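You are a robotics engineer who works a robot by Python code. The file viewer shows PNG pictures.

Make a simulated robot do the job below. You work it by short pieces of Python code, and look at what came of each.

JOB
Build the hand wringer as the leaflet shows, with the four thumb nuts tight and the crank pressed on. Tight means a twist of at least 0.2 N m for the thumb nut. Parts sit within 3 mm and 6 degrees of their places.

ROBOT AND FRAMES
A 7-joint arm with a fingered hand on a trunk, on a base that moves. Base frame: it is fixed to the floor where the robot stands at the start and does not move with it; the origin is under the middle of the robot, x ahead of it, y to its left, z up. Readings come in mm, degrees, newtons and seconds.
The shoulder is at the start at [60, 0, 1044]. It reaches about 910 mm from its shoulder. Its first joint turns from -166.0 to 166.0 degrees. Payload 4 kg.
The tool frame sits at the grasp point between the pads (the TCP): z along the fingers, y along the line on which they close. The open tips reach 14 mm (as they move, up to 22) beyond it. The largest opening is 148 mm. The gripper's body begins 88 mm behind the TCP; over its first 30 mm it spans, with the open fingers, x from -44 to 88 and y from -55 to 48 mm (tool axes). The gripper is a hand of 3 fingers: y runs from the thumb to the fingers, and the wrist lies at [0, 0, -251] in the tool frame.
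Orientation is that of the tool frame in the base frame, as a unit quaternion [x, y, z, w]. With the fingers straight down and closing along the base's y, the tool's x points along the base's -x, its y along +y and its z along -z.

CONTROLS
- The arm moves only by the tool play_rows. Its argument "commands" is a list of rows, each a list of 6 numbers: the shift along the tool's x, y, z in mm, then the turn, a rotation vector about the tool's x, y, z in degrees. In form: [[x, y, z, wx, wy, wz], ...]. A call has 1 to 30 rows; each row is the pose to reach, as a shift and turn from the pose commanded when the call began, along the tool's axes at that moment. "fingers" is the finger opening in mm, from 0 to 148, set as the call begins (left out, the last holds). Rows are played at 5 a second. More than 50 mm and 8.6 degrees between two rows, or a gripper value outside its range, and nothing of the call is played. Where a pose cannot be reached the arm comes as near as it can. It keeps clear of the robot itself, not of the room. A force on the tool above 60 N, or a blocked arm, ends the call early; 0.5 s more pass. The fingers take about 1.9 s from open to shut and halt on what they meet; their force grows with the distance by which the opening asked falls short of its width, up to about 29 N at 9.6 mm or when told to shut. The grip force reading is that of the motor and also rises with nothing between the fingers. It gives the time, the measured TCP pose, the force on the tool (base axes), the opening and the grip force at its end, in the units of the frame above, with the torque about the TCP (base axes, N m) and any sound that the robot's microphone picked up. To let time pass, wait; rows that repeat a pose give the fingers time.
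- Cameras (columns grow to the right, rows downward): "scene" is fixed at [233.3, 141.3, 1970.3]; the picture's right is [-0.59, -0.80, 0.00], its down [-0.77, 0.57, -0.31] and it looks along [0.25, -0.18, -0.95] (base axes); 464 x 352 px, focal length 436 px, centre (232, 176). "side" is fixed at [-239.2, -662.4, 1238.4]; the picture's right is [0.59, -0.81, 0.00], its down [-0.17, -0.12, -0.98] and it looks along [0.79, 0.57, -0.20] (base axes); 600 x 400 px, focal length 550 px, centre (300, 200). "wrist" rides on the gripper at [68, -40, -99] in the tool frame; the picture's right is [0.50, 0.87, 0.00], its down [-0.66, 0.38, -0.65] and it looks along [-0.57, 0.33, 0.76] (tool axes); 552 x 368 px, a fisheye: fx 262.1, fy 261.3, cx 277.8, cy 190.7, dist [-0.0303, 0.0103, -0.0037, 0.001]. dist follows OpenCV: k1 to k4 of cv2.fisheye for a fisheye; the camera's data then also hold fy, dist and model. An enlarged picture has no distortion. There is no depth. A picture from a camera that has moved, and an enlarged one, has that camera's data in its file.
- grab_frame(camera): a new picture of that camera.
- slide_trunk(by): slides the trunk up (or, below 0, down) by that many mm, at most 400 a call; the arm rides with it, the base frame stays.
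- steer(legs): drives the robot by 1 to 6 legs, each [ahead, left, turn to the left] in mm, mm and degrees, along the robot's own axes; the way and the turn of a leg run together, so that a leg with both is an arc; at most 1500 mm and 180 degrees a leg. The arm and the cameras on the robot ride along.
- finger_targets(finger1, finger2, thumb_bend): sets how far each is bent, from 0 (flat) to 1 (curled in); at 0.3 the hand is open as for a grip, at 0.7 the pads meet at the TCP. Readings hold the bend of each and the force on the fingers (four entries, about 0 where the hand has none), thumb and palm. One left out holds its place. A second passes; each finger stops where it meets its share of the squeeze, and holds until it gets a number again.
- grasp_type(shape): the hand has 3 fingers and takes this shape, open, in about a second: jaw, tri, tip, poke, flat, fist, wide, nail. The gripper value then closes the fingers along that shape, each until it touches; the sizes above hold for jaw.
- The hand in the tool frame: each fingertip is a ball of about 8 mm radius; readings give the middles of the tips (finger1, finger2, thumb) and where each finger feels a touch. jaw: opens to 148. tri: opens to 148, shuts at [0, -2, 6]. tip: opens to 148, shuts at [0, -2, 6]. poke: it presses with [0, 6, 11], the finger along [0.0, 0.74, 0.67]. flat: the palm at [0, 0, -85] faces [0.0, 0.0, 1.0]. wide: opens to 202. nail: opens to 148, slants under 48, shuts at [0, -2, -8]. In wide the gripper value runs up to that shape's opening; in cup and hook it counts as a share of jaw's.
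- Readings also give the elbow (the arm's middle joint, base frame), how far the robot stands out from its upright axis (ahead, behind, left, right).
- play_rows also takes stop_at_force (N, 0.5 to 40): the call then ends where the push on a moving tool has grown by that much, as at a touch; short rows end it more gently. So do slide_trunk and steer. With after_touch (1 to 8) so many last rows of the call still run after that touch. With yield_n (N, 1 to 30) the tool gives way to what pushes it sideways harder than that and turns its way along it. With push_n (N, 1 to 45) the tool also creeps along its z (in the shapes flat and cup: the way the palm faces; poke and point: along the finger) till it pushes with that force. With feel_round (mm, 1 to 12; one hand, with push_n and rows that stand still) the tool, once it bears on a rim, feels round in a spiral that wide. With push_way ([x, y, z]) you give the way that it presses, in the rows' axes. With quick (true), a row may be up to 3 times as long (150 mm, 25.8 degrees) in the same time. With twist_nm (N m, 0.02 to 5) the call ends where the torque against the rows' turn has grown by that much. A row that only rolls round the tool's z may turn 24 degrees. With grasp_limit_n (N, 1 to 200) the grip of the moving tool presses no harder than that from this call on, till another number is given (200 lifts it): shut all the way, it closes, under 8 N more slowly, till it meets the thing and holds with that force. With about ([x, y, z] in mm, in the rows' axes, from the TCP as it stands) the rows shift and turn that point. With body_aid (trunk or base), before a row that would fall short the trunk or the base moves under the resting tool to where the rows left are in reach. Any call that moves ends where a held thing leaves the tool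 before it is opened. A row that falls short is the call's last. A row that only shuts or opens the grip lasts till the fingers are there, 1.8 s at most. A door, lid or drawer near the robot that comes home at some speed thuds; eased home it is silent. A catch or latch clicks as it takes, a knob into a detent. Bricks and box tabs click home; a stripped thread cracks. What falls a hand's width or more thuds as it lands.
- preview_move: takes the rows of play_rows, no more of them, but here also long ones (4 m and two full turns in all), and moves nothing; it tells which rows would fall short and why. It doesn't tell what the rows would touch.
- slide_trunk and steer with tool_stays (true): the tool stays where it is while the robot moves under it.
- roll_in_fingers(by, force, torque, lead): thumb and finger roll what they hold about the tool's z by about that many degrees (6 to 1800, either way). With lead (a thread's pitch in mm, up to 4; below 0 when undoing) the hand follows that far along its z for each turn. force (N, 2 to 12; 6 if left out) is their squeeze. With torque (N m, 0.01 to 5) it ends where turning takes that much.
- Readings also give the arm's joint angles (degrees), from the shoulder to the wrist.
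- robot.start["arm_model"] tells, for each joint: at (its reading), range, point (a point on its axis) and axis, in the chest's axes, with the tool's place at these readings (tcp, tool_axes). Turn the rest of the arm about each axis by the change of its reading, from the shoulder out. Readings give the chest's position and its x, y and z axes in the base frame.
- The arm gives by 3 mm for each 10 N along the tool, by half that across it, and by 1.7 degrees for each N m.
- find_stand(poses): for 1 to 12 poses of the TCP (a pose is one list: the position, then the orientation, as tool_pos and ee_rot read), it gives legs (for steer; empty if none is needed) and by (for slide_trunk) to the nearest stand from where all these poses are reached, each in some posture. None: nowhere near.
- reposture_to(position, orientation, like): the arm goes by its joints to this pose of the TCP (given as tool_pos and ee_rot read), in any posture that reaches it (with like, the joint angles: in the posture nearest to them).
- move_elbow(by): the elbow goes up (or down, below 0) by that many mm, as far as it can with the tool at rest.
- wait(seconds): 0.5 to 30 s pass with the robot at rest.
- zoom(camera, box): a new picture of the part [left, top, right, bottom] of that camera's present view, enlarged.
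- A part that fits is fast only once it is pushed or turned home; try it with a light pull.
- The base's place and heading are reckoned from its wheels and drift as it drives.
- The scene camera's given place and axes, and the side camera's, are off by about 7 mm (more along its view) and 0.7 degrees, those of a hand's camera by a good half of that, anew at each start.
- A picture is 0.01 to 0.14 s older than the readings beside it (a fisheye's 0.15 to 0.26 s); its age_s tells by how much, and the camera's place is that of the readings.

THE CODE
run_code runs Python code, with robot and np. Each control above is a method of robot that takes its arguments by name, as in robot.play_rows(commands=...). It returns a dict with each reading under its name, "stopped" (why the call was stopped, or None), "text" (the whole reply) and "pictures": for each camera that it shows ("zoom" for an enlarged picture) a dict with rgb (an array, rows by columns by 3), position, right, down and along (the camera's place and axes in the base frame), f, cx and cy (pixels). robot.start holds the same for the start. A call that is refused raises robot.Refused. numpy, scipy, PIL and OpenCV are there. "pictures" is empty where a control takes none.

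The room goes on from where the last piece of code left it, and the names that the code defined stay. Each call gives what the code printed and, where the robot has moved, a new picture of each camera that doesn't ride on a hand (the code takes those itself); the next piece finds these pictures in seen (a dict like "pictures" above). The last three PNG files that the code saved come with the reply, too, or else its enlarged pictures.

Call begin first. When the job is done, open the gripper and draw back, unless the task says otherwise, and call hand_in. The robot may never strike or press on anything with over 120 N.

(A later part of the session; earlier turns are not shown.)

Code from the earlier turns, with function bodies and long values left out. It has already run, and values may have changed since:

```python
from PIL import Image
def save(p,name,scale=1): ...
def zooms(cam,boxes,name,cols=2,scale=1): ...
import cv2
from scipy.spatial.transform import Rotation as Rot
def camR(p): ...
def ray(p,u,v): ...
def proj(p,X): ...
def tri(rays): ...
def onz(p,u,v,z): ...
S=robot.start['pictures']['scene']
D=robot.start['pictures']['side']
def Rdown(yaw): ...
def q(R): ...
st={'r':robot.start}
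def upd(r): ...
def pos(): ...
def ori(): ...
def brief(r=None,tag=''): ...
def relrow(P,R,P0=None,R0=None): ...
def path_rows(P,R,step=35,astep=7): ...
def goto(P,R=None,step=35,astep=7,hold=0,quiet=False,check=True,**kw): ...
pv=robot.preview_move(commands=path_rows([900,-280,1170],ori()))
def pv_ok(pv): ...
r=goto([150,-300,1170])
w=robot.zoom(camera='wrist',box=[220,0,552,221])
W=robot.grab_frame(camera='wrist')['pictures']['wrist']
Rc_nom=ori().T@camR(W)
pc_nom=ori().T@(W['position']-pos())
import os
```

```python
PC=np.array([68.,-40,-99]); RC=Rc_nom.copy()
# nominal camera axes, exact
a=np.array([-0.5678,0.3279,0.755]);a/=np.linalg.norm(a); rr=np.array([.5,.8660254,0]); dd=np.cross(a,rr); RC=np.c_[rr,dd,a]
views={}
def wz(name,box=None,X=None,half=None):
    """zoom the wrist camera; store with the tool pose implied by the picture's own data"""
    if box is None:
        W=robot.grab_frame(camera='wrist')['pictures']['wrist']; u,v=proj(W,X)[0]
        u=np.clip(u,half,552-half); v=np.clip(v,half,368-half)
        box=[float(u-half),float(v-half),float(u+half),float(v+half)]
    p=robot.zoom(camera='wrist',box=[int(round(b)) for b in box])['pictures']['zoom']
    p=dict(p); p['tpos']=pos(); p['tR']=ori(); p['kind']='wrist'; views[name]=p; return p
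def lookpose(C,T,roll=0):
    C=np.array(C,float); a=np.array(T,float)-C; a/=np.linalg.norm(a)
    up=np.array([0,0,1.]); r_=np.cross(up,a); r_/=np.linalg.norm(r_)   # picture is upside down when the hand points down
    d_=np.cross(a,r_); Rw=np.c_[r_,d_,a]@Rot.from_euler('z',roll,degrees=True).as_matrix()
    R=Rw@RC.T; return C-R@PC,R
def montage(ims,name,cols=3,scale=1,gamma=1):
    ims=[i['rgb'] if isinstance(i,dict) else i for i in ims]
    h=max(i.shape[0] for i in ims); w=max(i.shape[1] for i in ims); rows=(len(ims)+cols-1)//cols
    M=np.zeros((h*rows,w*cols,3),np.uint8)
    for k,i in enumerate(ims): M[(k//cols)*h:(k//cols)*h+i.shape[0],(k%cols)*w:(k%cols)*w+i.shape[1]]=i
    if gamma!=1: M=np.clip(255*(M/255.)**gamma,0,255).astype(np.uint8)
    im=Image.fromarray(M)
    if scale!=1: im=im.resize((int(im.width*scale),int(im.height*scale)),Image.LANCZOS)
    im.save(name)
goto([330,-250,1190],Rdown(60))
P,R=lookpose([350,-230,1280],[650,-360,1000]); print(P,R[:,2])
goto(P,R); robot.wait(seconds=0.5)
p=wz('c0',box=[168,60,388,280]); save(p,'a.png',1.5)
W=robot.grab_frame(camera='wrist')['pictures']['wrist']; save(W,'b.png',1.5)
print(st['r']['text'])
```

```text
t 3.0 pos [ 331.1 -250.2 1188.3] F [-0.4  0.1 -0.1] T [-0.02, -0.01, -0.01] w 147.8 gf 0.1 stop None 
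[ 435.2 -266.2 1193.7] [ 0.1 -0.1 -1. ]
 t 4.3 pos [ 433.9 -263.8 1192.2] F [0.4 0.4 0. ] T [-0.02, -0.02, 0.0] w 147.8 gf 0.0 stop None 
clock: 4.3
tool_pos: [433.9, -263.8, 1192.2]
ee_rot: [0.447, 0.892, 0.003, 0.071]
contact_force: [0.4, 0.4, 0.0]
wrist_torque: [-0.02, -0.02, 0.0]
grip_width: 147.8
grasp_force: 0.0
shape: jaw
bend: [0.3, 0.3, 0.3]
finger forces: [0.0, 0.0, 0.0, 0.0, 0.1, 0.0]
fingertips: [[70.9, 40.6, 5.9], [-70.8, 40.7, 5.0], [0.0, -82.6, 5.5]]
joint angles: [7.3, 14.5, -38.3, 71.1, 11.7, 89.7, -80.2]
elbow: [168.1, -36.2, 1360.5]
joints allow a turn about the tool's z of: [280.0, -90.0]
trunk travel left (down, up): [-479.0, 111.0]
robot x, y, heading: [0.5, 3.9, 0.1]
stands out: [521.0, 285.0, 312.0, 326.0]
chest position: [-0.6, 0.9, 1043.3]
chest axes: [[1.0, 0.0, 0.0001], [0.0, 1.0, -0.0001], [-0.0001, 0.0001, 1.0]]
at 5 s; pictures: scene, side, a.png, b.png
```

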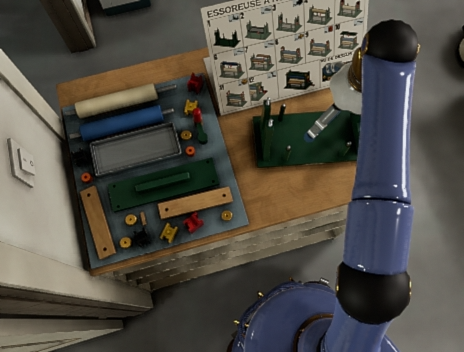

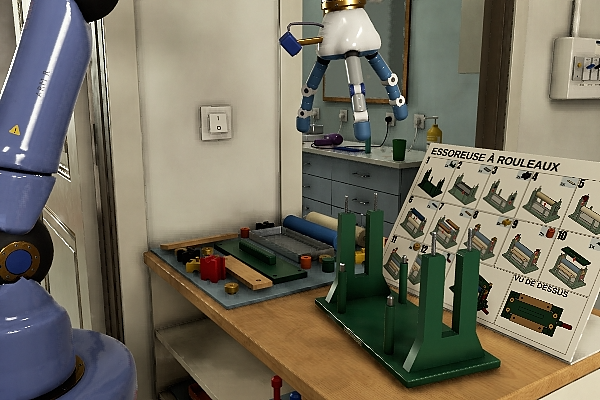

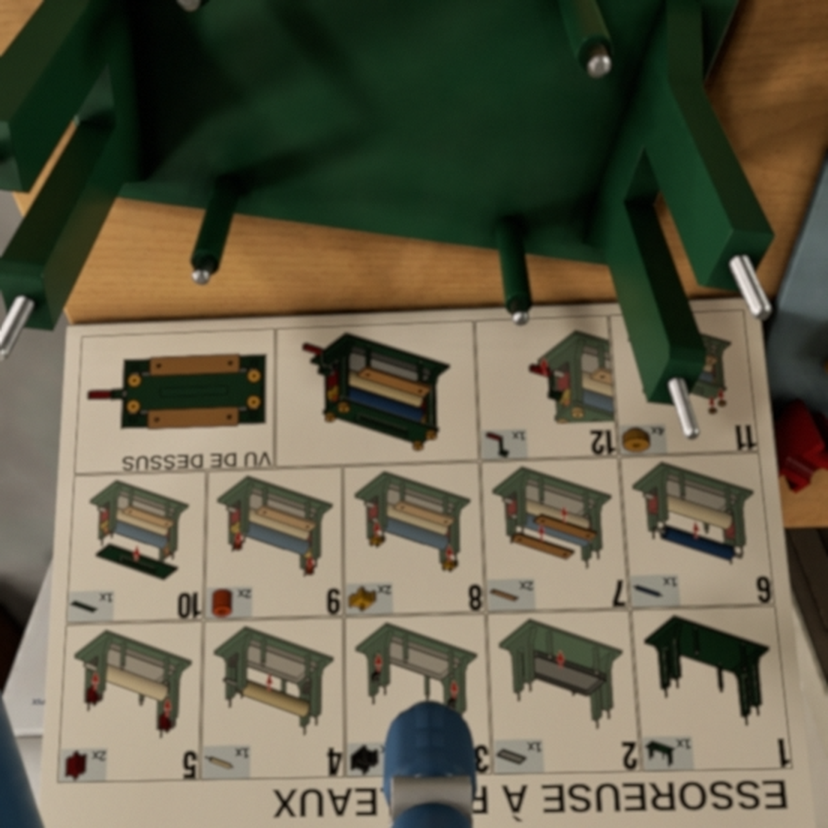

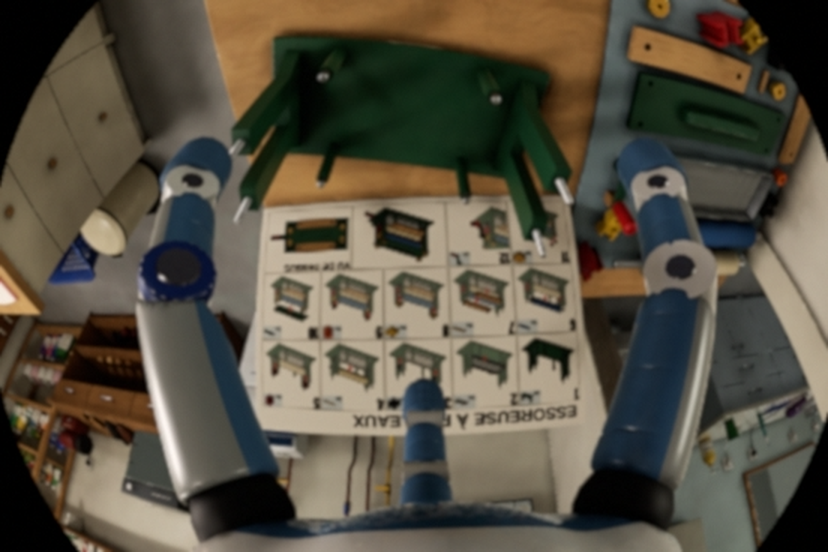

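```python
ims=[]
for b in [[235,125,305,195],[290,120,360,190],[175,125,245,195],[290,175,360,245],[175,205,245,275],[230,205,300,275]]:
    ims.append(np.rot90(robot.zoom(camera='wrist',box=b)['pictures']['zoom']['rgb'],2))
montage(ims,'a.png',cols=3)
T0=np.array([655,-365,970.])
specs=[([380,-100,1270],0),([400,-120,1290],35),([330,-250,1270],-35),([330,-400,1280],0),([340,-380,1270],35),([480,-330,1310],0),([480,-300,1310],-40),([480,-250,1310],45),([290,-230,1200],0)]
for i,(C,roll) in enumerate(specs):
    P,R=lookpose(C,T0,roll)
    tips=P+(R@np.array(st['r']['fingertips']).T).T
    print(i,P,R[:,2],tips[:,2].min(), pv_ok(robot.preview_move(commands=[relrow(P,R)])))
```

```text
0 [ 449.7 -166.3 1187.7] [ 0.1 -0.1 -1. ] 1174.1115606119768 True
1 [ 468.2 -180.5 1202.2] [ 0.4  0.1 -0.9] 1165.9951462959875 True
2 [ 416.2 -283.2 1183.4] [ 0.1 -0.4 -0.9] 1146.036091494036 True
3 [ 417.5 -389.9 1189.1] [ 0.1  0.  -1. ] 1179.2392710570791 True
4 [ 428.6 -372.2 1179.9] [ 0.2  0.4 -0.9] 1145.350114125562 False
5 [ 533.1 -340.  1195.5] [-0.2  0.  -1. ] 1171.9053524414383 False
6 [ 532.3 -322.6 1197. ] [-0.2 -0.4 -0.9] 1168.2901769442724 False
7 [ 535.4 -281.3 1200.6] [ 0.3  0.4 -0.9] 1173.347958087833 False
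8 [ 389.8 -266.2 1131. ] [ 0.3 -0.1 -0.9] 1112.441187880756 True
at 5 s; pictures: scene, side, a.png
```

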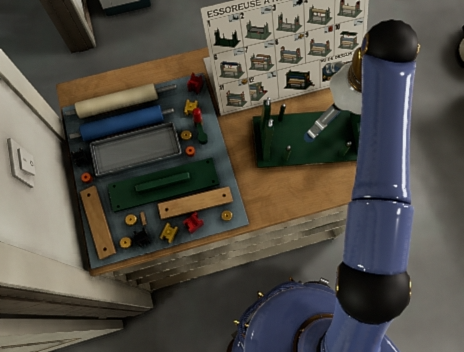

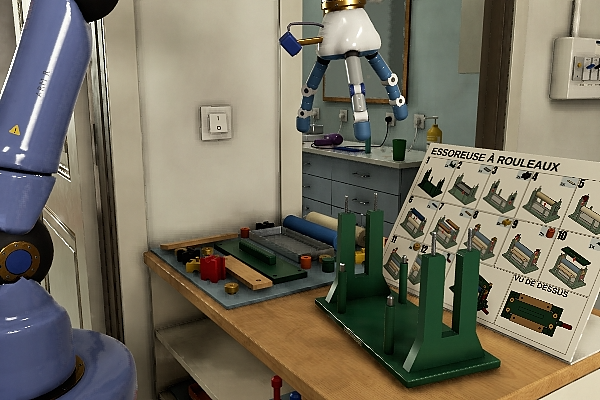

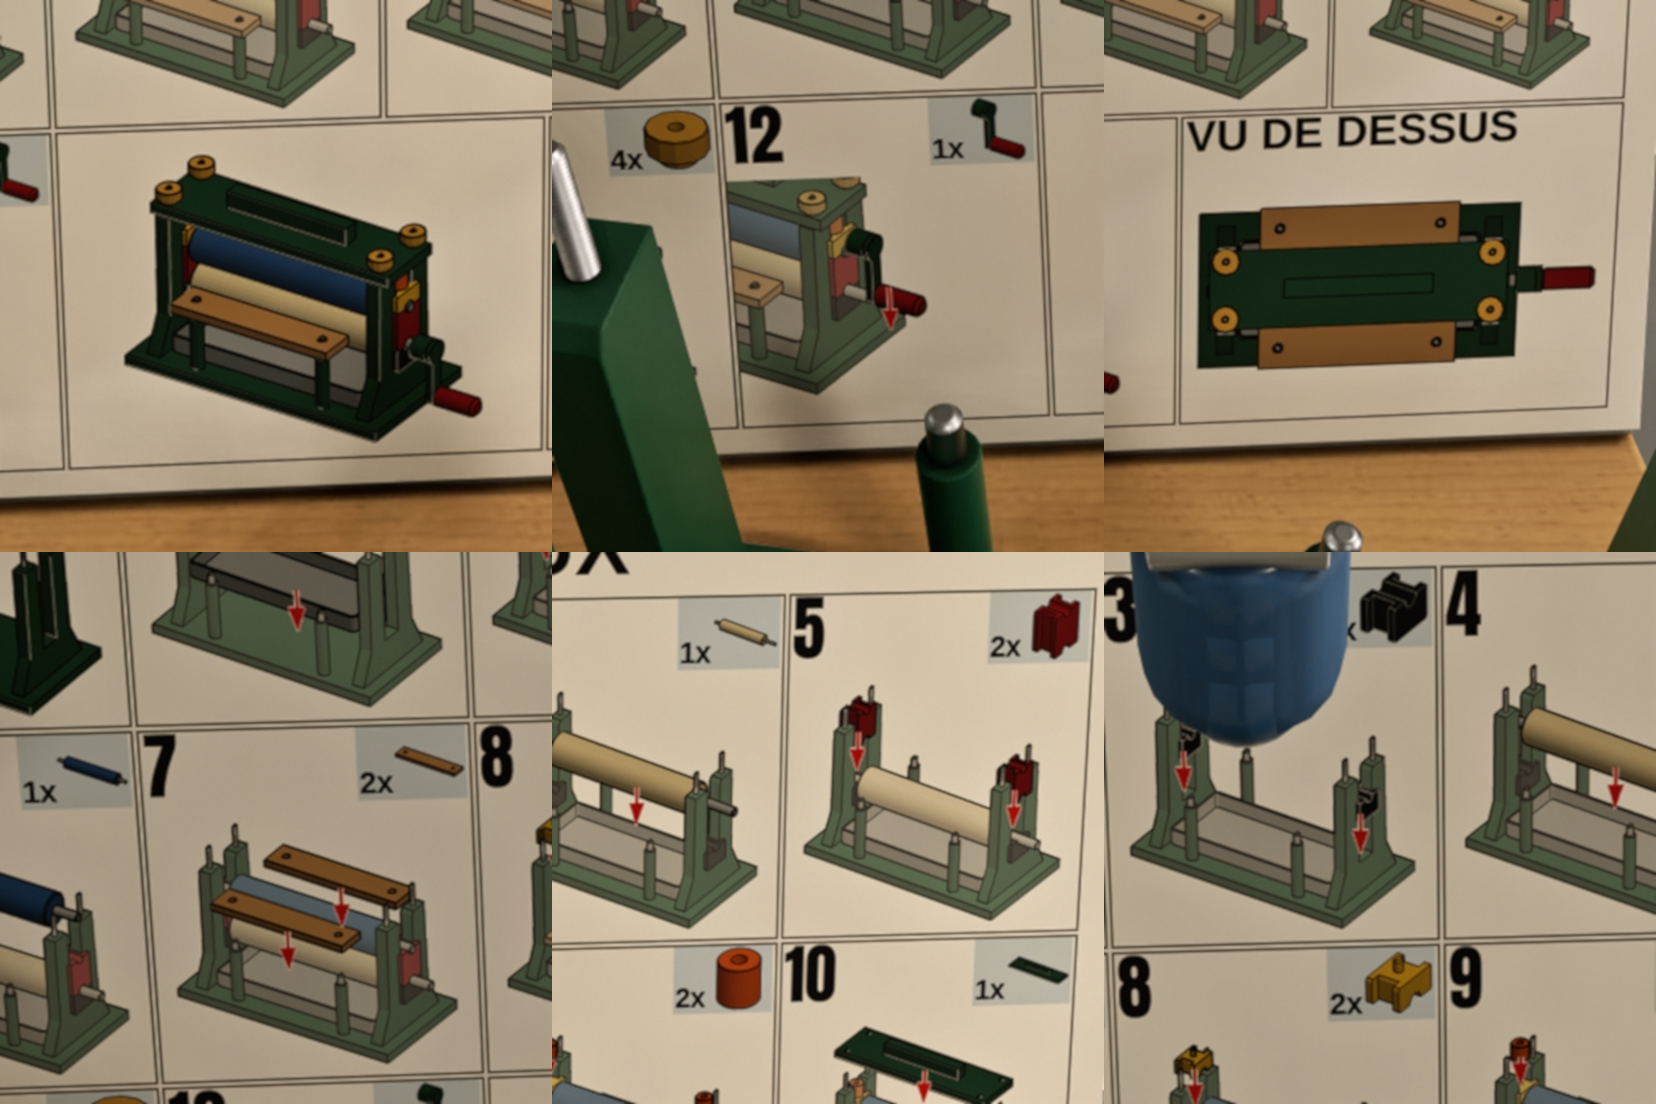

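```python
r=upd(robot.slide_trunk(by=100,tool_stays=True)); brief(r)
ims=[]
for i,(C,roll) in enumerate(specs):
    P,R=lookpose(C,T0,roll)
    try: goto(P,R)
    except RuntimeError as e: print(i,str(e)[:150]); continue
    upd(robot.wait(seconds=0.6))
    ims.append(wz('c%d'%(i+1),box=[178,70,378,270]))
montage(ims,'a.png',cols=3,scale=0.8)
```

```text
t 6.9 pos [ 434.2 -263.7 1192. ] F [-0.7 -0.3  0.7] T [-0.02, -0.01, 0.04] w 147.8 gf 0.1 stop None 
 t 8.1 pos [ 449.4 -167.  1186.3] F [ 0.  -0.7 -0.5] T [0.0, -0.02, 0.0] w 147.8 gf 0.1 stop None 
 t 10.1 pos [ 469.  -180.8 1204.7] F [-0.8 -0.4  0.3] T [0.01, 0.01, 0.0] w 147.8 gf 0.1 stop None 
 t 13.6 pos [ 415.3 -282.5 1181.7] F [ 0.4 -0.1  0.2] T [0.0, -0.02, 0.0] w 147.8 gf 0.0 stop None 
 t 15.5 pos [ 420.6 -390.9 1191.2] F [ 0.7 -0.4  0.2] T [-0.01, -0.01, -0.04] w 147.8 gf 0.0 stop None 
 t 17.7 pos [ 425.4 -372.3 1178.6] F [-0.1 -0.6  0.3] T [0.02, -0.04, -0.02] w 147.8 gf 0.1 stop None 
5 preview: would fall short: row 3, 4, 5 (row 3: joint 6 at its end (1 is at the shoulder); short by 12.0 mm and 3.0 degrees; no clear posture reaches t
 t 20.9 pos [ 533.5 -321.9 1195.5] F [ 0.5 -0.6  0. ] T [-0.04, 0.02, 0.01] w 147.8 gf 0.0 stop None 
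7 preview: would fall short: row 4, 5, 6, 7, 8, 9, 10 (row 4: joint 6 at its end (1 is at the shoulder); short by 2.0 mm and 5.0 degrees; another postur
 t 24.2 pos [ 389.5 -265.9 1133. ] F [-0.9 -0.3  0.7] T [-0.02, -0.03, 0.0] w 147.8 gf 0.2 stop None
at 25 s; pictures: scene, side, a.png
```

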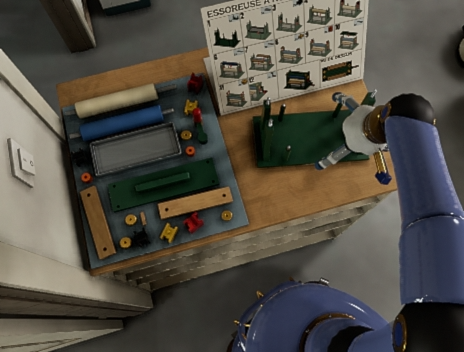

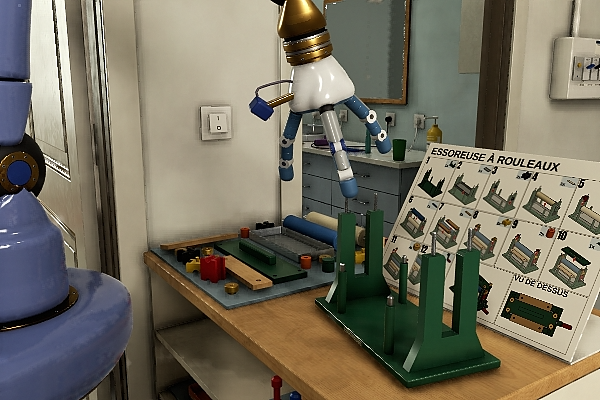

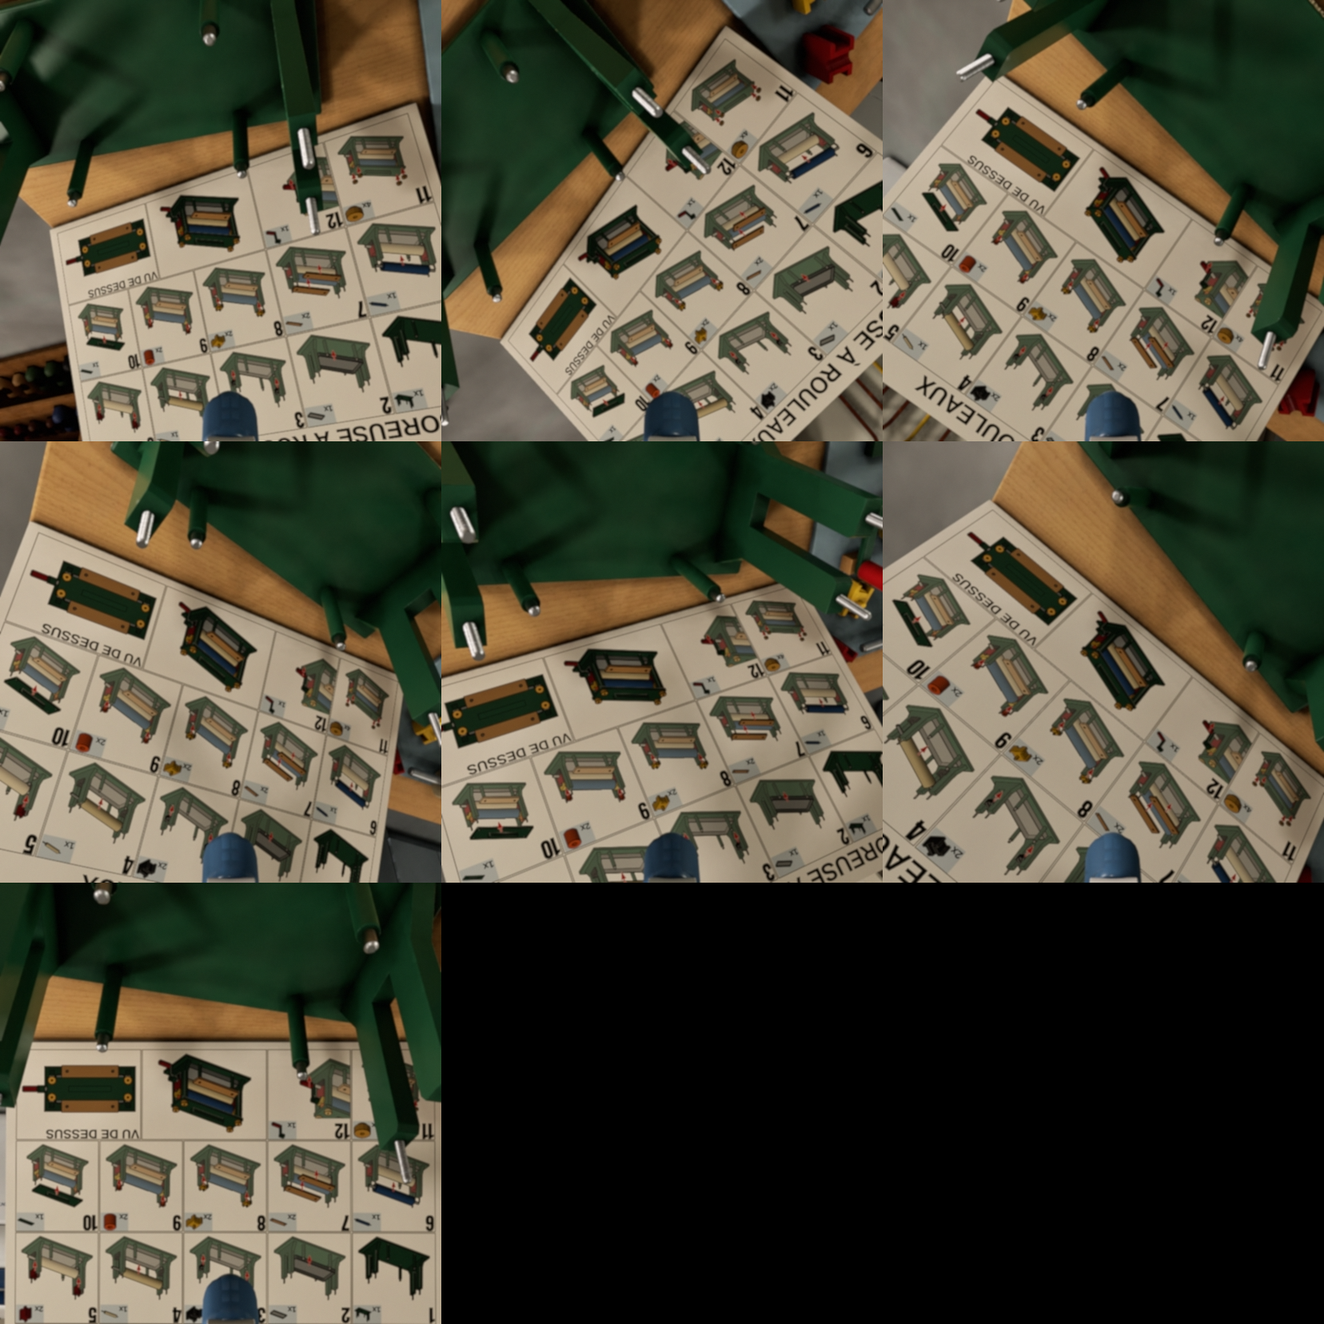

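```python
from scipy.optimize import least_squares
from scipy.sparse import lil_matrix
sift=cv2.SIFT_create(contrastThreshold=0.02)
def feats(p):
    g=cv2.cvtColor(p['rgb'],cv2.COLOR_RGB2GRAY); return sift.detectAndCompute(g,None)
def homog(p1,p2):
    k1,d1=feats(p1);k2,d2=feats(p2)
    m=cv2.BFMatcher().knnMatch(d1,d2,k=2); g=[a for a,b in m if a.distance<0.8*b.distance]
    A=np.array([k1[x.queryIdx].pt for x in g]);B=np.array([k2[x.trainIdx].pt for x in g])
    H,inl=cv2.findHomography(A,B,cv2.RANSAC,2.0); return H,int(inl.sum())
ref=views['c0']; gref=cv2.cvtColor(ref['rgb'],cv2.COLOR_RGB2GRAY).astype(np.float32)
mask=np.zeros(gref.shape,np.uint8); cv2.fillPoly(mask,[np.array([[55,228],[400,215],[420,300],[500,310],[525,515],[330,520],[325,460],[245,460],[245,520],[40,520]])],255)
pts0=cv2.goodFeaturesToTrack(gref,120,0.03,14,mask=mask,blockSize=7)[:,0]
def track(p,H):
    g=cv2.cvtColor(p['rgb'],cv2.COLOR_RGB2GRAY).astype(np.float32)
    wp=cv2.warpPerspective(g,H,gref.shape[::-1],flags=cv2.WARP_INVERSE_MAP|cv2.INTER_CUBIC)
    out={}
    for j,(x,y) in enumerate(pts0.astype(int)):
        h=10;s=4
        if min(x,y)<h+s or max(x,y)>551-h-s: continue
        t=gref[y-h:y+h+1,x-h:x+h+1]; w=wp[y-h-s:y+h+s+1,x-h-s:x+h+s+1]
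        if w.min()<=0: continue
        c=cv2.matchTemplate(w,t,cv2.TM_CCOEFF_NORMED); iy,ix=np.unravel_index(c.argmax(),c.shape)
        if c.max()<0.9 or min(ix,iy)==0 or max(ix,iy)==2*s: continue
        dx=(c[iy,ix-1]-c[iy,ix+1])/(2*(c[iy,ix-1]-2*c[iy,ix]+c[iy,ix+1])); dy=(c[iy-1,ix]-c[iy+1,ix])/(2*(c[iy-1,ix]-2*c[iy,ix]+c[iy+1,ix]))
        out[j]=cv2.perspectiveTransform(np.array([[[x+ix-s+dx,y+iy-s+dy]]],float),H)[0,0]
    return out
obs={'c0':{j:p.astype(int).astype(float) for j,p in enumerate(pts0)}}
for n in views:
    if n=='c0': continue
    H,ni=homog(ref,views[n]); obs[n]=track(views[n],H); print(n,ni,len(obs[n]))
def orthoR(p):
    U,_,Vt=np.linalg.svd(camR(p)); return U@Vt
def corr(p,x):
    p=dict(p); R=orthoR(p); p['position']=np.array(p['position'])+R@x[:3]
    R=R@Rot.from_rotvec(np.radians(x[3:6])).as_matrix(); p['right'],p['down'],p['along']=R.T; return p
def BA(names,sp=0.3,sa=0.05,off=0.5):
    ids=[j for j in range(len(pts0)) if sum(j in obs[n] for n in names)>=4]
    X0=np.array([tri([ray(views[n],*(obs[n][j]+off)) for n in names if j in obs[n]])[0] for j in ids])
    idx={n:[k for k,j in enumerate(ids) if j in obs[n]] for n in names}
    uv={n:np.array([obs[n][ids[k]] for k in idx[n]])+off for n in names}
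    N=len(names)
    def f(x):
        X=x[6+6*N:].reshape(-1,3); res=[]
        for i,n in enumerate(names):
            e=x[6+6*i:12+6*i]
            res.append(((proj(corr(corr(views[n],e),x[:6]),X[idx[n]])-uv[n])/0.3).ravel()); res.append(e/np.array([sp]*3+[sa]*3))
        res.append(x[:6]/np.array([4,4,4,.4,.4,.4]))
        return np.concatenate(res)
    s=least_squares(f,np.r_[np.zeros(6+6*N),X0.ravel()],loss='soft_l1',max_nfev=30)
    cov=np.linalg.inv(s.jac.T@s.jac)
    return s,ids,np.sqrt(np.diag(cov))[:6]
names=list(obs)
s,ids,sd=BA(names)
np.set_printoptions(precision=2)
print(s.x[:6],sd,np.sqrt(np.mean(s.fun**2))*.3); print(s.x[6:6+6*len(names)].reshape(-1,6))
```

```text
c1 577 101
c2 522 95
c3 552 91
c4 491 98
c5 456 89
c7 352 79
c9 591 108
[-1.34  0.19 -0.57  0.02 -0.04  0.  ] [0.79 0.65 3.52 0.08 0.11 0.15] 0.13968653115872523
[[-0.63 -0.69 -0.57  0.1  -0.04  0.02]
 [-0.1   0.   -0.28  0.03  0.01  0.02]
 [-0.01 -1.71 -0.27  0.22 -0.07  0.08]
 [-0.72  0.61  0.63 -0.33 -0.03 -0.02]
 [ 0.43  0.35  1.87 -0.04  0.1   0.01]
 [ 0.3  -0.73  0.39  0.14  0.06 -0.01]
 [-0.02  0.25 -0.96 -0.11 -0.07 -0.17]
 [ 0.85  0.19  0.23 -0.06  0.2  -0.04]]
at 25 s; pictures: none, as the robot has not moved
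```

```python
XL=s.x[6+6*len(names):].reshape(-1,3); HE=s.x[:6].copy()
def pnp_delta(p,ob):
    k=[i for i,j in enumerate(ids) if j in ob]; uv=np.array([ob[ids[i]] for i in k])+.5
    ss=least_squares(lambda e:(proj(corr(corr(p,e),HE),XL[k])-uv).ravel()/.3,np.zeros(6),loss='soft_l1')
    return ss.x, corr(p,ss.x)
base=None
for k,d in enumerate([[0,0,0],[20,0,0],[-20,0,0],[0,20,0],[0,-20,0],[0,0,-20],[0,0,-1],[0,0,-1]]):
    if k: upd(robot.play_rows(commands=[d+[0,0,0],d+[0,0,0],[0]*6,[0]*6]))
    upd(robot.wait(seconds=0.6))
    p=wz('t%d'%k,box=[178,70,378,270]); H,_=homog(ref,p); e,pt=pnp_delta(p,track(p,H))
    if base is None: base=(p,pt)
    rv=lambda a,b: np.degrees(Rot.from_matrix(orthoR(a)@orthoR(b).T).as_rotvec())
    tcp=lambda a: a['position']-orthoR(a)@RC.T@PC
    print(k,'read',pos()-base[0]['tpos'],rv(p,base[0]),' cam-derived',tcp(pt)-tcp(base[1]),rv(pt,base[1]),st['r']['joint angles'])
```

```text
0 read [0. 0. 0.] [0. 0. 0.]  cam-derived [0. 0. 0.] [0. 0. 0.] [-4.8, 1.9, -48.7, 115.0, 11.5, 47.4, -90.0]
1 read [ 0.3 -1.   0.2] [-0.11 -0.09  0.11]  cam-derived [-0.03  0.26  0.76] [ 0.01 -0.    0.02] [-5.0, 1.7, -48.8, 114.9, 11.3, 47.5, -89.8]
2 read [ 0.  -1.2 -0.1] [-0.11 -0.09  0.11]  cam-derived [-0.36  0.3   0.41] [-0.   -0.02 -0.  ] [-5.0, 1.7, -48.9, 115.0, 11.3, 47.5, -89.8]
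3 read [-0.8  0.3  0.4] [-0.01  0.    0.13]  cam-derived [-0.83  1.13  1.24] [ 0.   -0.01  0.02] [-4.9, 1.4, -48.5, 115.1, 10.9, 47.5, -89.4]
4 read [-2.4  0.7  1.7] [-0.03 -0.1   0.12]  cam-derived [-1.69  0.72  1.65] [-0.01 -0.01  0.  ] [-4.6, 1.3, -48.3, 115.1, 10.8, 47.6, -89.4]
5 read [-0.4  1.5  1.8] [-0.02 -0.02  0.07]  cam-derived [-1.25  2.13  1.56] [ 0.01 -0.    0.02] [-4.6, 1.1, -48.1, 115.2, 10.5, 47.5, -89.0]
6 read [-1.9 -0.7 -0.3] [-0.03 -0.05  0.22]  cam-derived [-1.09  0.81  0.9 ] [-0.   -0.02  0.  ] [-4.4, 1.4, -48.1, 115.1, 10.9, 47.5, -89.5]
7 read [-1.2  0.8  1.1] [-0.03 -0.05  0.22]  cam-derived [-1.03  0.81  1.75] [ 0.   -0.    0.01] [-4.4, 1.4, -48.1, 115.0, 10.8, 47.6, -89.4]
at 37 s; pictures: scene, side, 116_zoom.png, 119_zoom.png, 122_zoom.png
```

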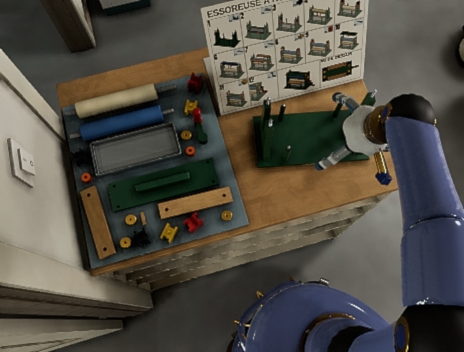

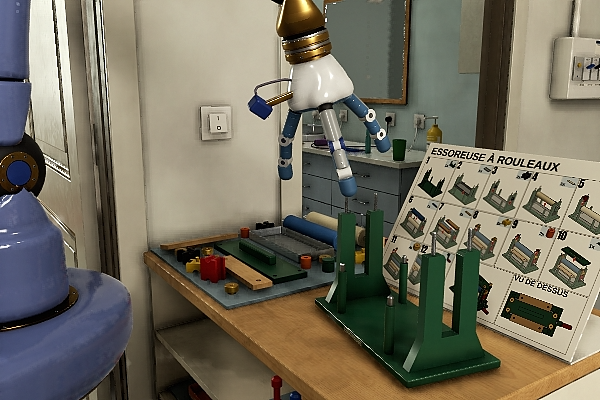

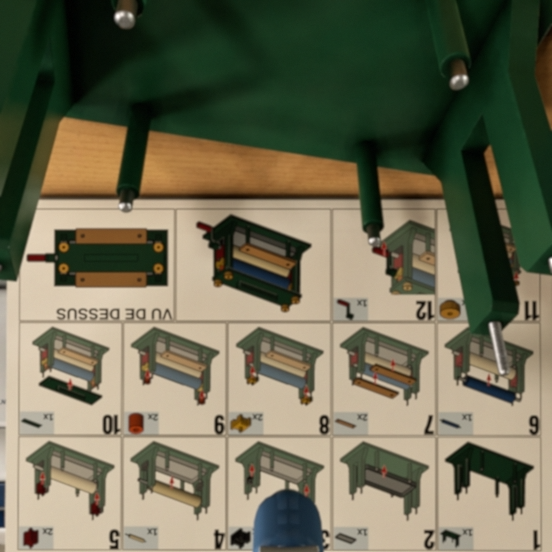

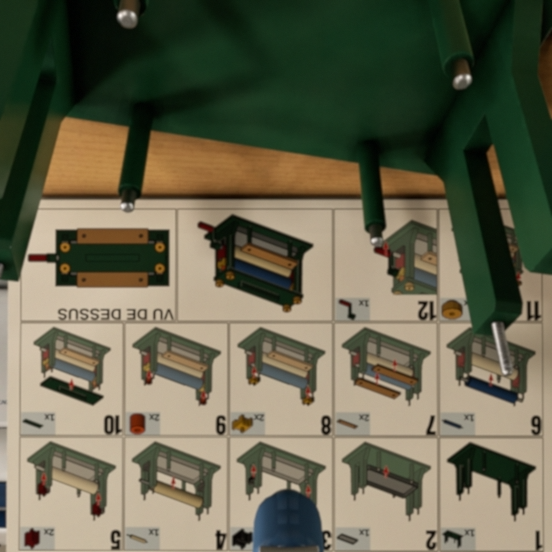

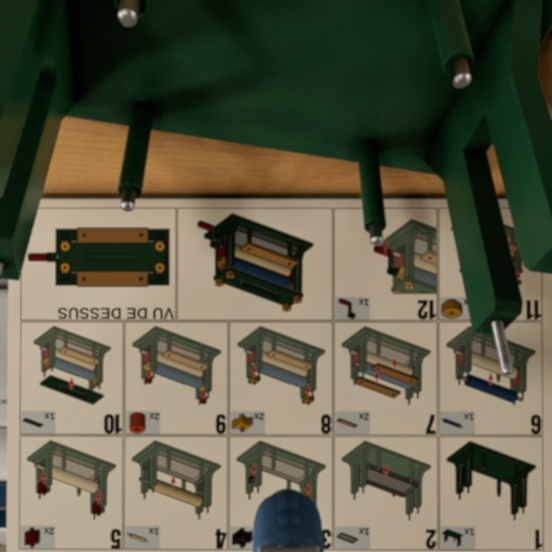

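```python
np.set_printoptions(precision=1)
tv=[views['t%d'%k] for k in range(8)]
cmd={'P':np.mean([v['tpos'] for v in tv],0),'R':Rot.from_matrix([orthoR(v)@RC.T for v in tv]).mean().as_matrix(),'n':8}
def mpos(): return np.array(st['r']['tool_pos'],float)
def mori(): return Rot.from_quat(st['r']['ee_rot']).as_matrix()
def pos(): return cmd['P'].copy()
def ori(): return cmd['R'].copy()
def resync(rot=True):
    cmd['P']=mpos()
    if rot: cmd['R']=mori(); cmd['n']=1
def fuse(gp=0.25):
    """in free air: pull my idea of the commanded pose towards the readings"""
    e=Rot.from_matrix(mori()@cmd['R'].T).as_rotvec(); d=mpos()-cmd['P']
    if np.degrees(np.linalg.norm(e))>0.8 or np.linalg.norm(d)>4:
        print('  off by',d,np.degrees(e).round(2)); 
        if np.linalg.norm(st['r']['contact_force'])<8: resync()
        return
    cmd['n']+=1; g=max(1/cmd['n'],0.08)
    cmd['R']=Rot.from_rotvec(e*g).as_matrix()@cmd['R']; cmd['P']=cmd['P']+gp*d
def play(rows,free=True,**kw):
    rows=[[float(x) for x in r_] for r_ in rows]
    r=upd(robot.play_rows(commands=rows,**kw))
    turn=max(np.linalg.norm(r_[3:]) for r_ in rows)>0.3
    if r['stopped'] or any(k in kw for k in('push_n','yield_n','about')):
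        resync(rot=turn or 'yield_n' in kw)
    else:
        l=np.array(rows[-1]); cmd['P']=cmd['P']+cmd['R']@l[:3]; cmd['R']=cmd['R']@Rot.from_rotvec(np.radians(l[3:])).as_matrix()
        if free and np.linalg.norm(l)>2: fuse()
    return r
KNOWN=set(st['r'].keys())|{"joints allow a turn about the tool's z of"}
def brief(r=None,tag=''):
    r=r or st['r']
    ex={k:r[k] for k in r if k not in KNOWN}
    print(tag,'t',r.get('clock'),'pos',np.array(r['tool_pos']),'F',np.array(r['contact_force']),'T',np.round(r['wrist_torque'],2).tolist(),'w',r['grip_width'],'gf',r['grasp_force'],'stop',r['stopped'],ex if ex else '')
def goto(P,R=None,step=35,astep=7,hold=0,quiet=False,check=True,free=True,**kw):
    R=ori() if R is None else R
    while True:
        rows=path_rows(P,R,step,astep)
        last=len(rows)+hold<=30
        rows=rows+[rows[-1]]*hold if last else rows[:min(28,len(rows)-1)]
        if check:
            pv=robot.preview_move(commands=rows); st['pv']=pv
            if not pv_ok(pv): raise RuntimeError('preview: '+pv['text'])
        r=play(rows,free=free,**kw)
        if last or r['stopped']: break
    if not quiet or r['stopped']: brief(r)
    return r
def wait(s=0.5): return upd(robot.wait(seconds=s))
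def setcam(p,Pt,Rt):
    p['position']=Pt+Rt@PC; p['right'],p['down'],p['along']=(Rt@RC).T; return p
def wfull():
    W=dict(robot.grab_frame(camera='wrist')['pictures']['wrist']); return W
def wz(name,box=None,X=None,half=None,contact=False):
    if box is None:
        W=dict(W0); setcam(W,mpos(),mori()); u,v=proj(W,X)[0]
        u=np.clip(u,half,552-half); v=np.clip(v,half,368-half)
        box=[u-half,v-half,u+half,v+half]
    p=dict(robot.zoom(camera='wrist',box=[int(round(b)) for b in box])['pictures']['zoom'])
    p['tpos']=mpos() if contact else 0.5*(mpos()+pos()); p['tR']=mori() if contact else ori(); p['kind']='wrist'
    setcam(p,p['tpos'],p['tR']); views[name]=p; return p
W0=wfull()
goto([420,-100,1190],Rdown(60))
ims=[]
for i,(C,T,roll) in enumerate([([400,-60,1200],[600,60,860],0),([430,120,1170],[600,60,860],0)]):
    P,R=lookpose(C,T,roll); print(P,R[:,2])
    goto(P,R); wait(); ims.append(wz('m%d'%i,box=[168,50,388,270]))
montage(ims,'a.png',cols=2,scale=1.3); print(st['r']['joint angles'],st['r']["joints allow a turn about the tool's z of"])
```

```text
t 38.7 pos [ 417.5  -99.  1188.7] F [ 0.4 -0.2 -0.4] T [-0.02, 0.0, 0.02] w 147.8 gf 0.0 stop None 
[ 457.2  -24.9 1092.7] [-0.1 -0.1 -1. ]
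 t 40.1 pos [ 455.1  -23.1 1091.8] F [ 0.1  0.4 -0.6] T [0.05, 0.01, -0.03] w 147.8 gf 0.1 stop None 
[ 485.8  101.  1058. ] [-0.2  0.1 -1. ]
 t 42.6 pos [ 485.5   99.7 1058.3] F [ 0.9 -0.5 -0.4] T [0.0, -0.02, 0.0] w 147.8 gf 0.0 stop None 
Traceback (most recent call last):
  File "code15", line 68, in <module>
    montage(ims,'a.png',cols=2,scale=1.3); print(st['r']['joint angles'],st['r']["joints allow a turn about the tool's z of"])
                                                                         ~~~~~~~^^^^^^^^^^^^^^^^^^^^^^^^^^^^^^^^^^^^^^^^^^^^^
KeyError: "joints allow a turn about the tool's z of"
at 43 s; pictures: scene, side, a.png
```

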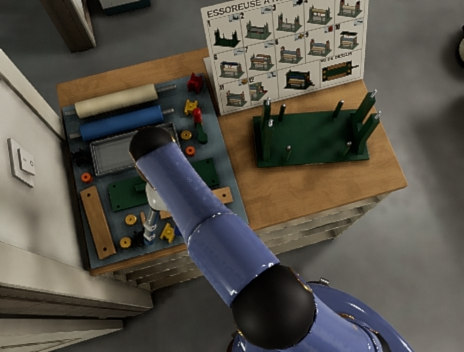

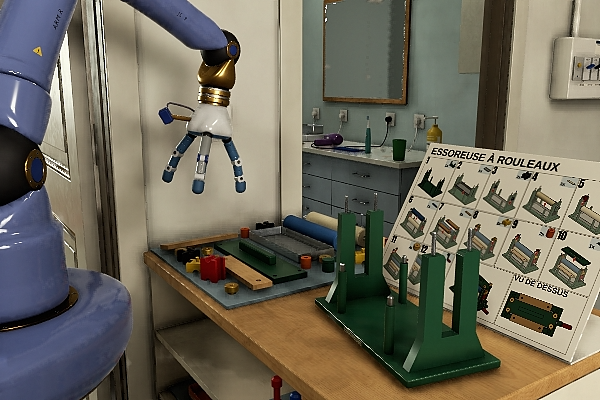

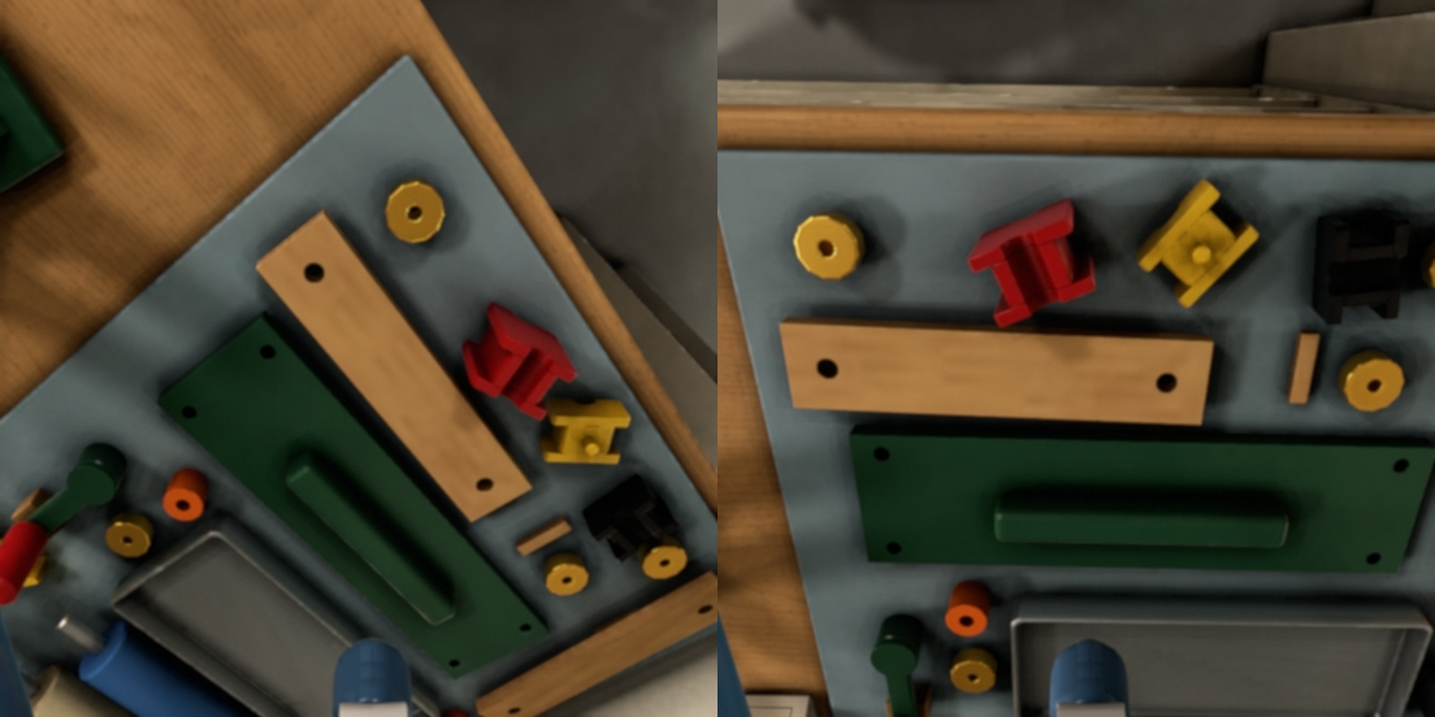

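```python
print(st['r']['joint angles'])
Tm=np.array([570,45,865.])
ims=[]
for i,(yaw,dist,z) in enumerate([(-20,90,1030),(-70,70,1030),(-120,60,1040),(-165,70,1030),(-210,70,1030)]):
    az=np.radians(yaw-60); P=np.r_[Tm[:2]-0.3*dist*np.array([np.cos(az),np.sin(az)]),z]
    try: goto(P,Rdown(yaw))
    except RuntimeError as e: print(i,str(e)[:300]); continue
    print(st['r']['joint angles'])
    wait(); ims.append(wz('m%d'%(i+2),X=Tm,half=105))
montage(ims,'a.png',cols=3)
```

```text
[-34.4, 28.5, -32.5, 94.4, 19.9, 72.2, -44.7]
 t 45.2 pos [ 566.    69.3 1029.8] F [ 0.7  0.2 -0.5] T [0.01, -0.01, -0.01] w 147.8 gf 0.1 stop None 
[-38.0, 39.9, -45.4, 87.5, 30.3, 65.3, 6.2]
 t 47.6 pos [ 582.6   61.6 1030.5] F [-0.3  0.3 -0.1] T [-0.03, 0.0, 0.0] w 147.8 gf 0.1 stop None 
[-40.4, 47.4, -56.2, 82.4, 40.2, 71.7, 50.3]
 t 50.0 pos [ 587.8   45.5 1039.9] F [-0.1  0.1 -0.1] T [0.01, -0.02, -0.01] w 147.8 gf 0.1 stop None 
[-41.9, 51.9, -65.4, 80.7, 47.1, 77.0, 94.9]
 t 52.3 pos [ 586.    29.7 1030.6] F [ 0.4 -0.3 -0.1] T [0.0, 0.0, 0.03] w 147.8 gf 0.0 stop None 
[-43.0, 56.6, -72.2, 83.0, 54.1, 79.3, 133.9]
 t 54.6 pos [ 569.6   24.1 1029.5] F [-0.1  0.7 -0.2] T [-0.03, 0.04, -0.01] w 147.8 gf 0.0 stop None 
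[-46.8, 62.2, -82.1, 87.5, 62.0, 84.0, 172.9]
at 55 s; pictures: scene, side, a.png
```

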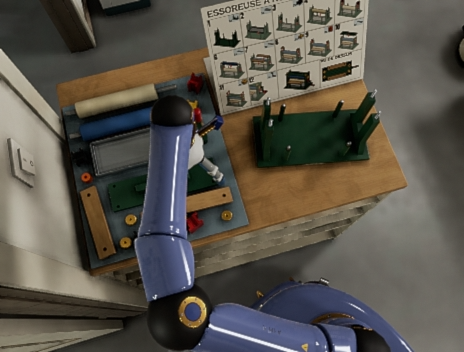

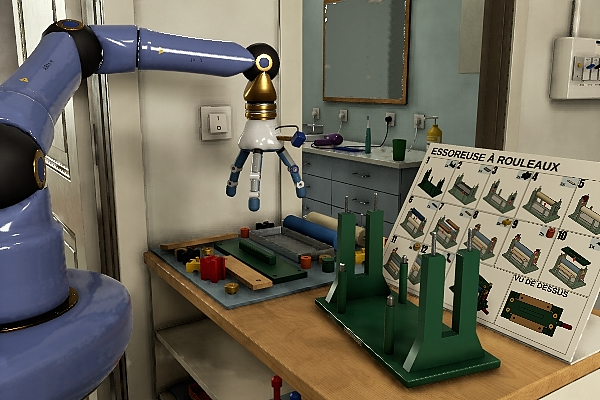

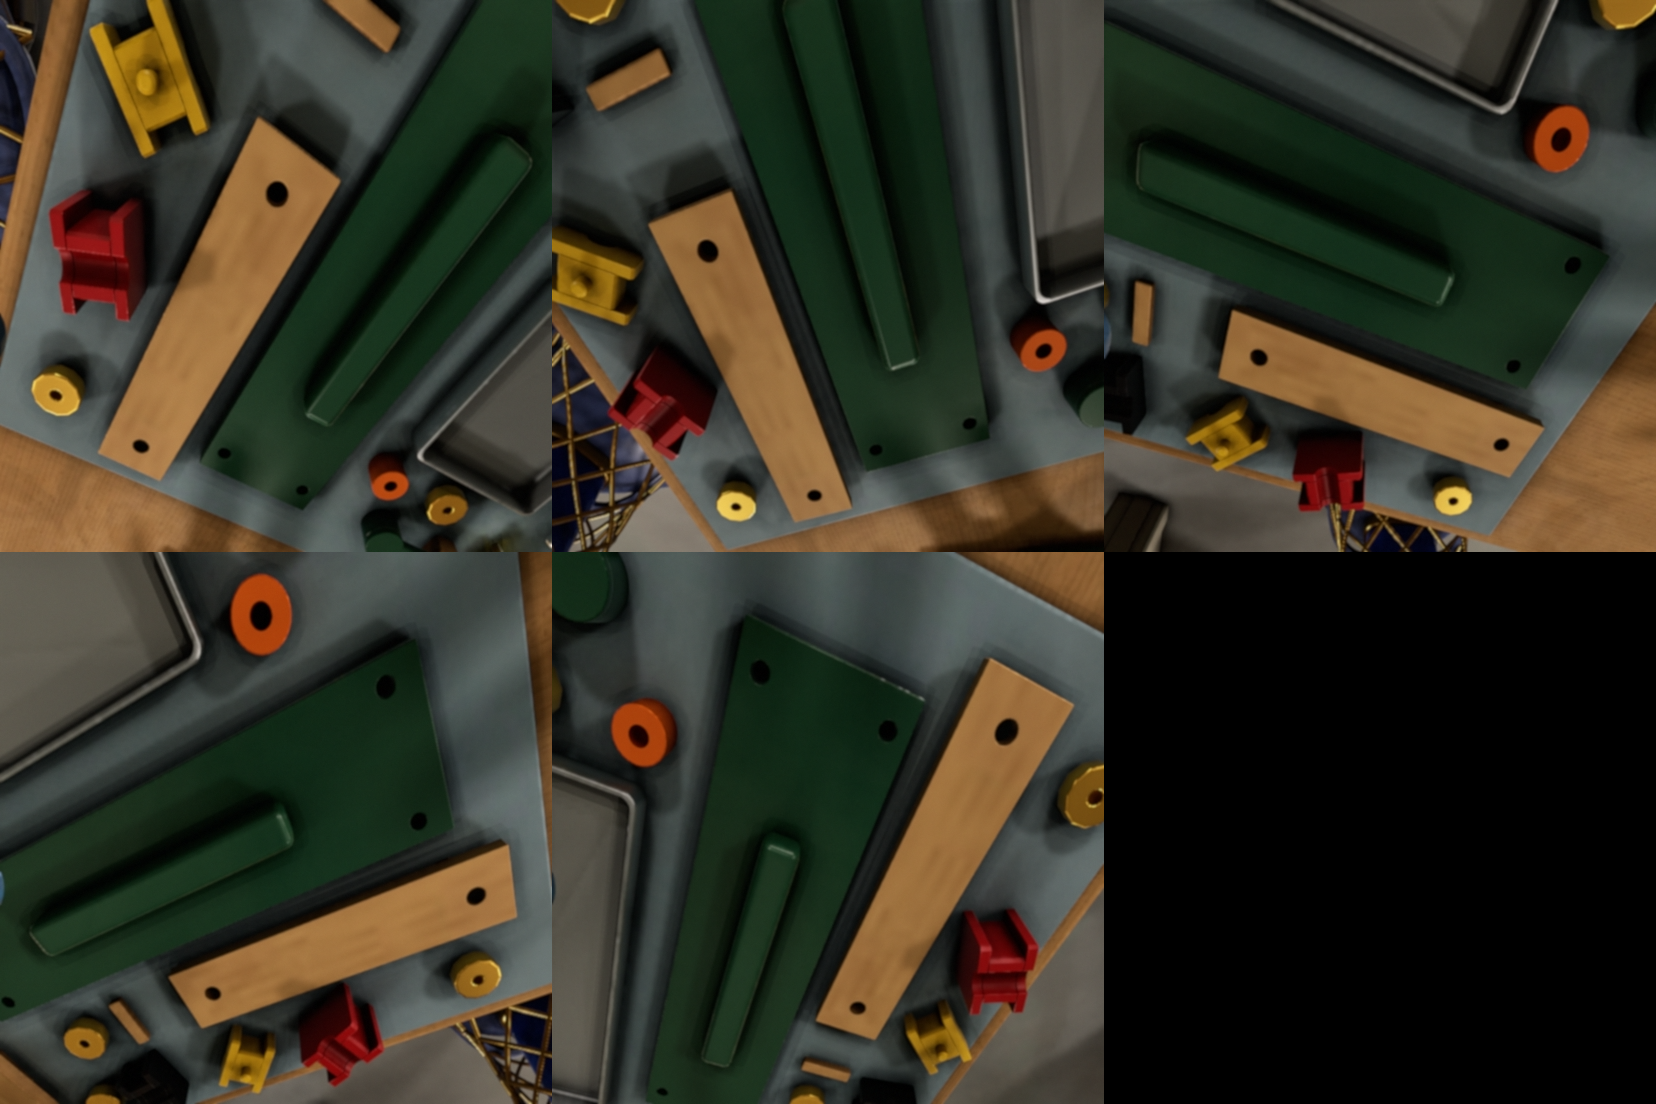

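```python
print(st['r']['elbow'])
goto([520,20,1080],Rdown(20)); print(st['r']['joint angles'],st['r']['elbow'])
def blob(p,u,v,rad,dark=True,ch=None,show=False):
    img=p['rgb'].astype(np.float32); g=img.max(2) if ch is None else img[...,ch]
    R=int(rad*2.2)+3; x0=int(round(u))-R; y0=int(round(v))-R
    if x0<0 or y0<0 or x0+2*R>=g.shape[1] or y0+2*R>=g.shape[0]: return None
    w=cv2.resize(g[y0:y0+2*R+1,x0:x0+2*R+1],None,fx=4,fy=4,interpolation=cv2.INTER_CUBIC); w=cv2.GaussianBlur(w,(0,0),2)
    yy,xx=np.mgrid[:w.shape[0],:w.shape[1]]; c=(w.shape[0]-1)/2; rr=np.hypot(xx-c,yy-c)/4
    lo=w[rr<rad*1.0].min(); hi=np.median(w[(rr>rad*1.4)&(rr<rad*2)])
    m=(w<(lo+hi)/2).astype(np.uint8); n,lab=cv2.connectedComponents(m)
    k=lab.ravel()[np.argmin(np.where(rr<rad,w,1e9))]; M=lab==k
    ar=M.sum()/16/(np.pi*rad*rad)
    if not 0.35<ar<1.9: return None
    return np.array([x0+(xx[M].mean()+.5)/4,y0+(yy[M].mean()+.5)/4])   # pixel-edge convention
init={'b1R':((313,272),(827,368),4.2),'b1L':((485,485),(1166,382),4.2),'barRF':((267,352),(881,454),3.6),'barRB':((189,412),(894,548),3.6),'barLF':((525,627),(1401,465),3.6),'barLB':((454,663),(1373,558),3.6),'or1':((183,505),(966,621),4)}
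HX={};hobs={}
for k,(a,b,rad) in init.items():
    HX[k],e=tri([ray(views['m0'],a[0]/1.3,a[1]/1.3),ray(views['m1'],b[0]/1.3-552,b[1]/1.3)]); 
    o={}
    for i in range(7):
        p=views['m%d'%i]; u,v=proj(p,HX[k])[0]; rp=rad*p['f']/((HX[k]-p['position'])@p['along'])
        c=blob(p,u,v,rp)
        if c is not None: o['m%d'%i]=c
    HX[k],e2=tri([ray(views[n],*c) for n,c in o.items()]); hobs[k]=o
    print(k,HX[k],list(o),e2)
```

```text
[290.9, 193.9, 1296.3]
Traceback (most recent call last):
  File "code17", line 3, in <module>
    goto([520,20,1080],Rdown(20)); print(st['r']['joint angles'],st['r']['elbow'])
    ~~~~^^^^^^^^^^^^^^^^^^^^^^^^^
  File "code15", line 44, in goto
    if not pv_ok(pv): raise RuntimeError('preview: '+pv['text'])
                      ^^^^^^^^^^^^^^^^^^^^^^^^^^^^^^^^^^^^^^^^^^
RuntimeError: preview: would fall short: row 2, 3, 4, 5, 6, 7, 8, 9, 10, 11, 12, 13, 14, 15, 16, 17, 18, 19 (row 2: joint 7 at its end (1 is at the shoulder); short by 4.0 mm and 7.0 degrees; another posture of the arm reaches the last pose; with body_aid the robot looks for a place from which the rows are in reach)
fingertips at the last pose, as now bent (base frame): [[534.0, 100.0, 1074.0], [583.0, -33.0, 1074.0], [443.0, -8.0, 1074.0]]
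at 55 s; pictures: scene, side
```

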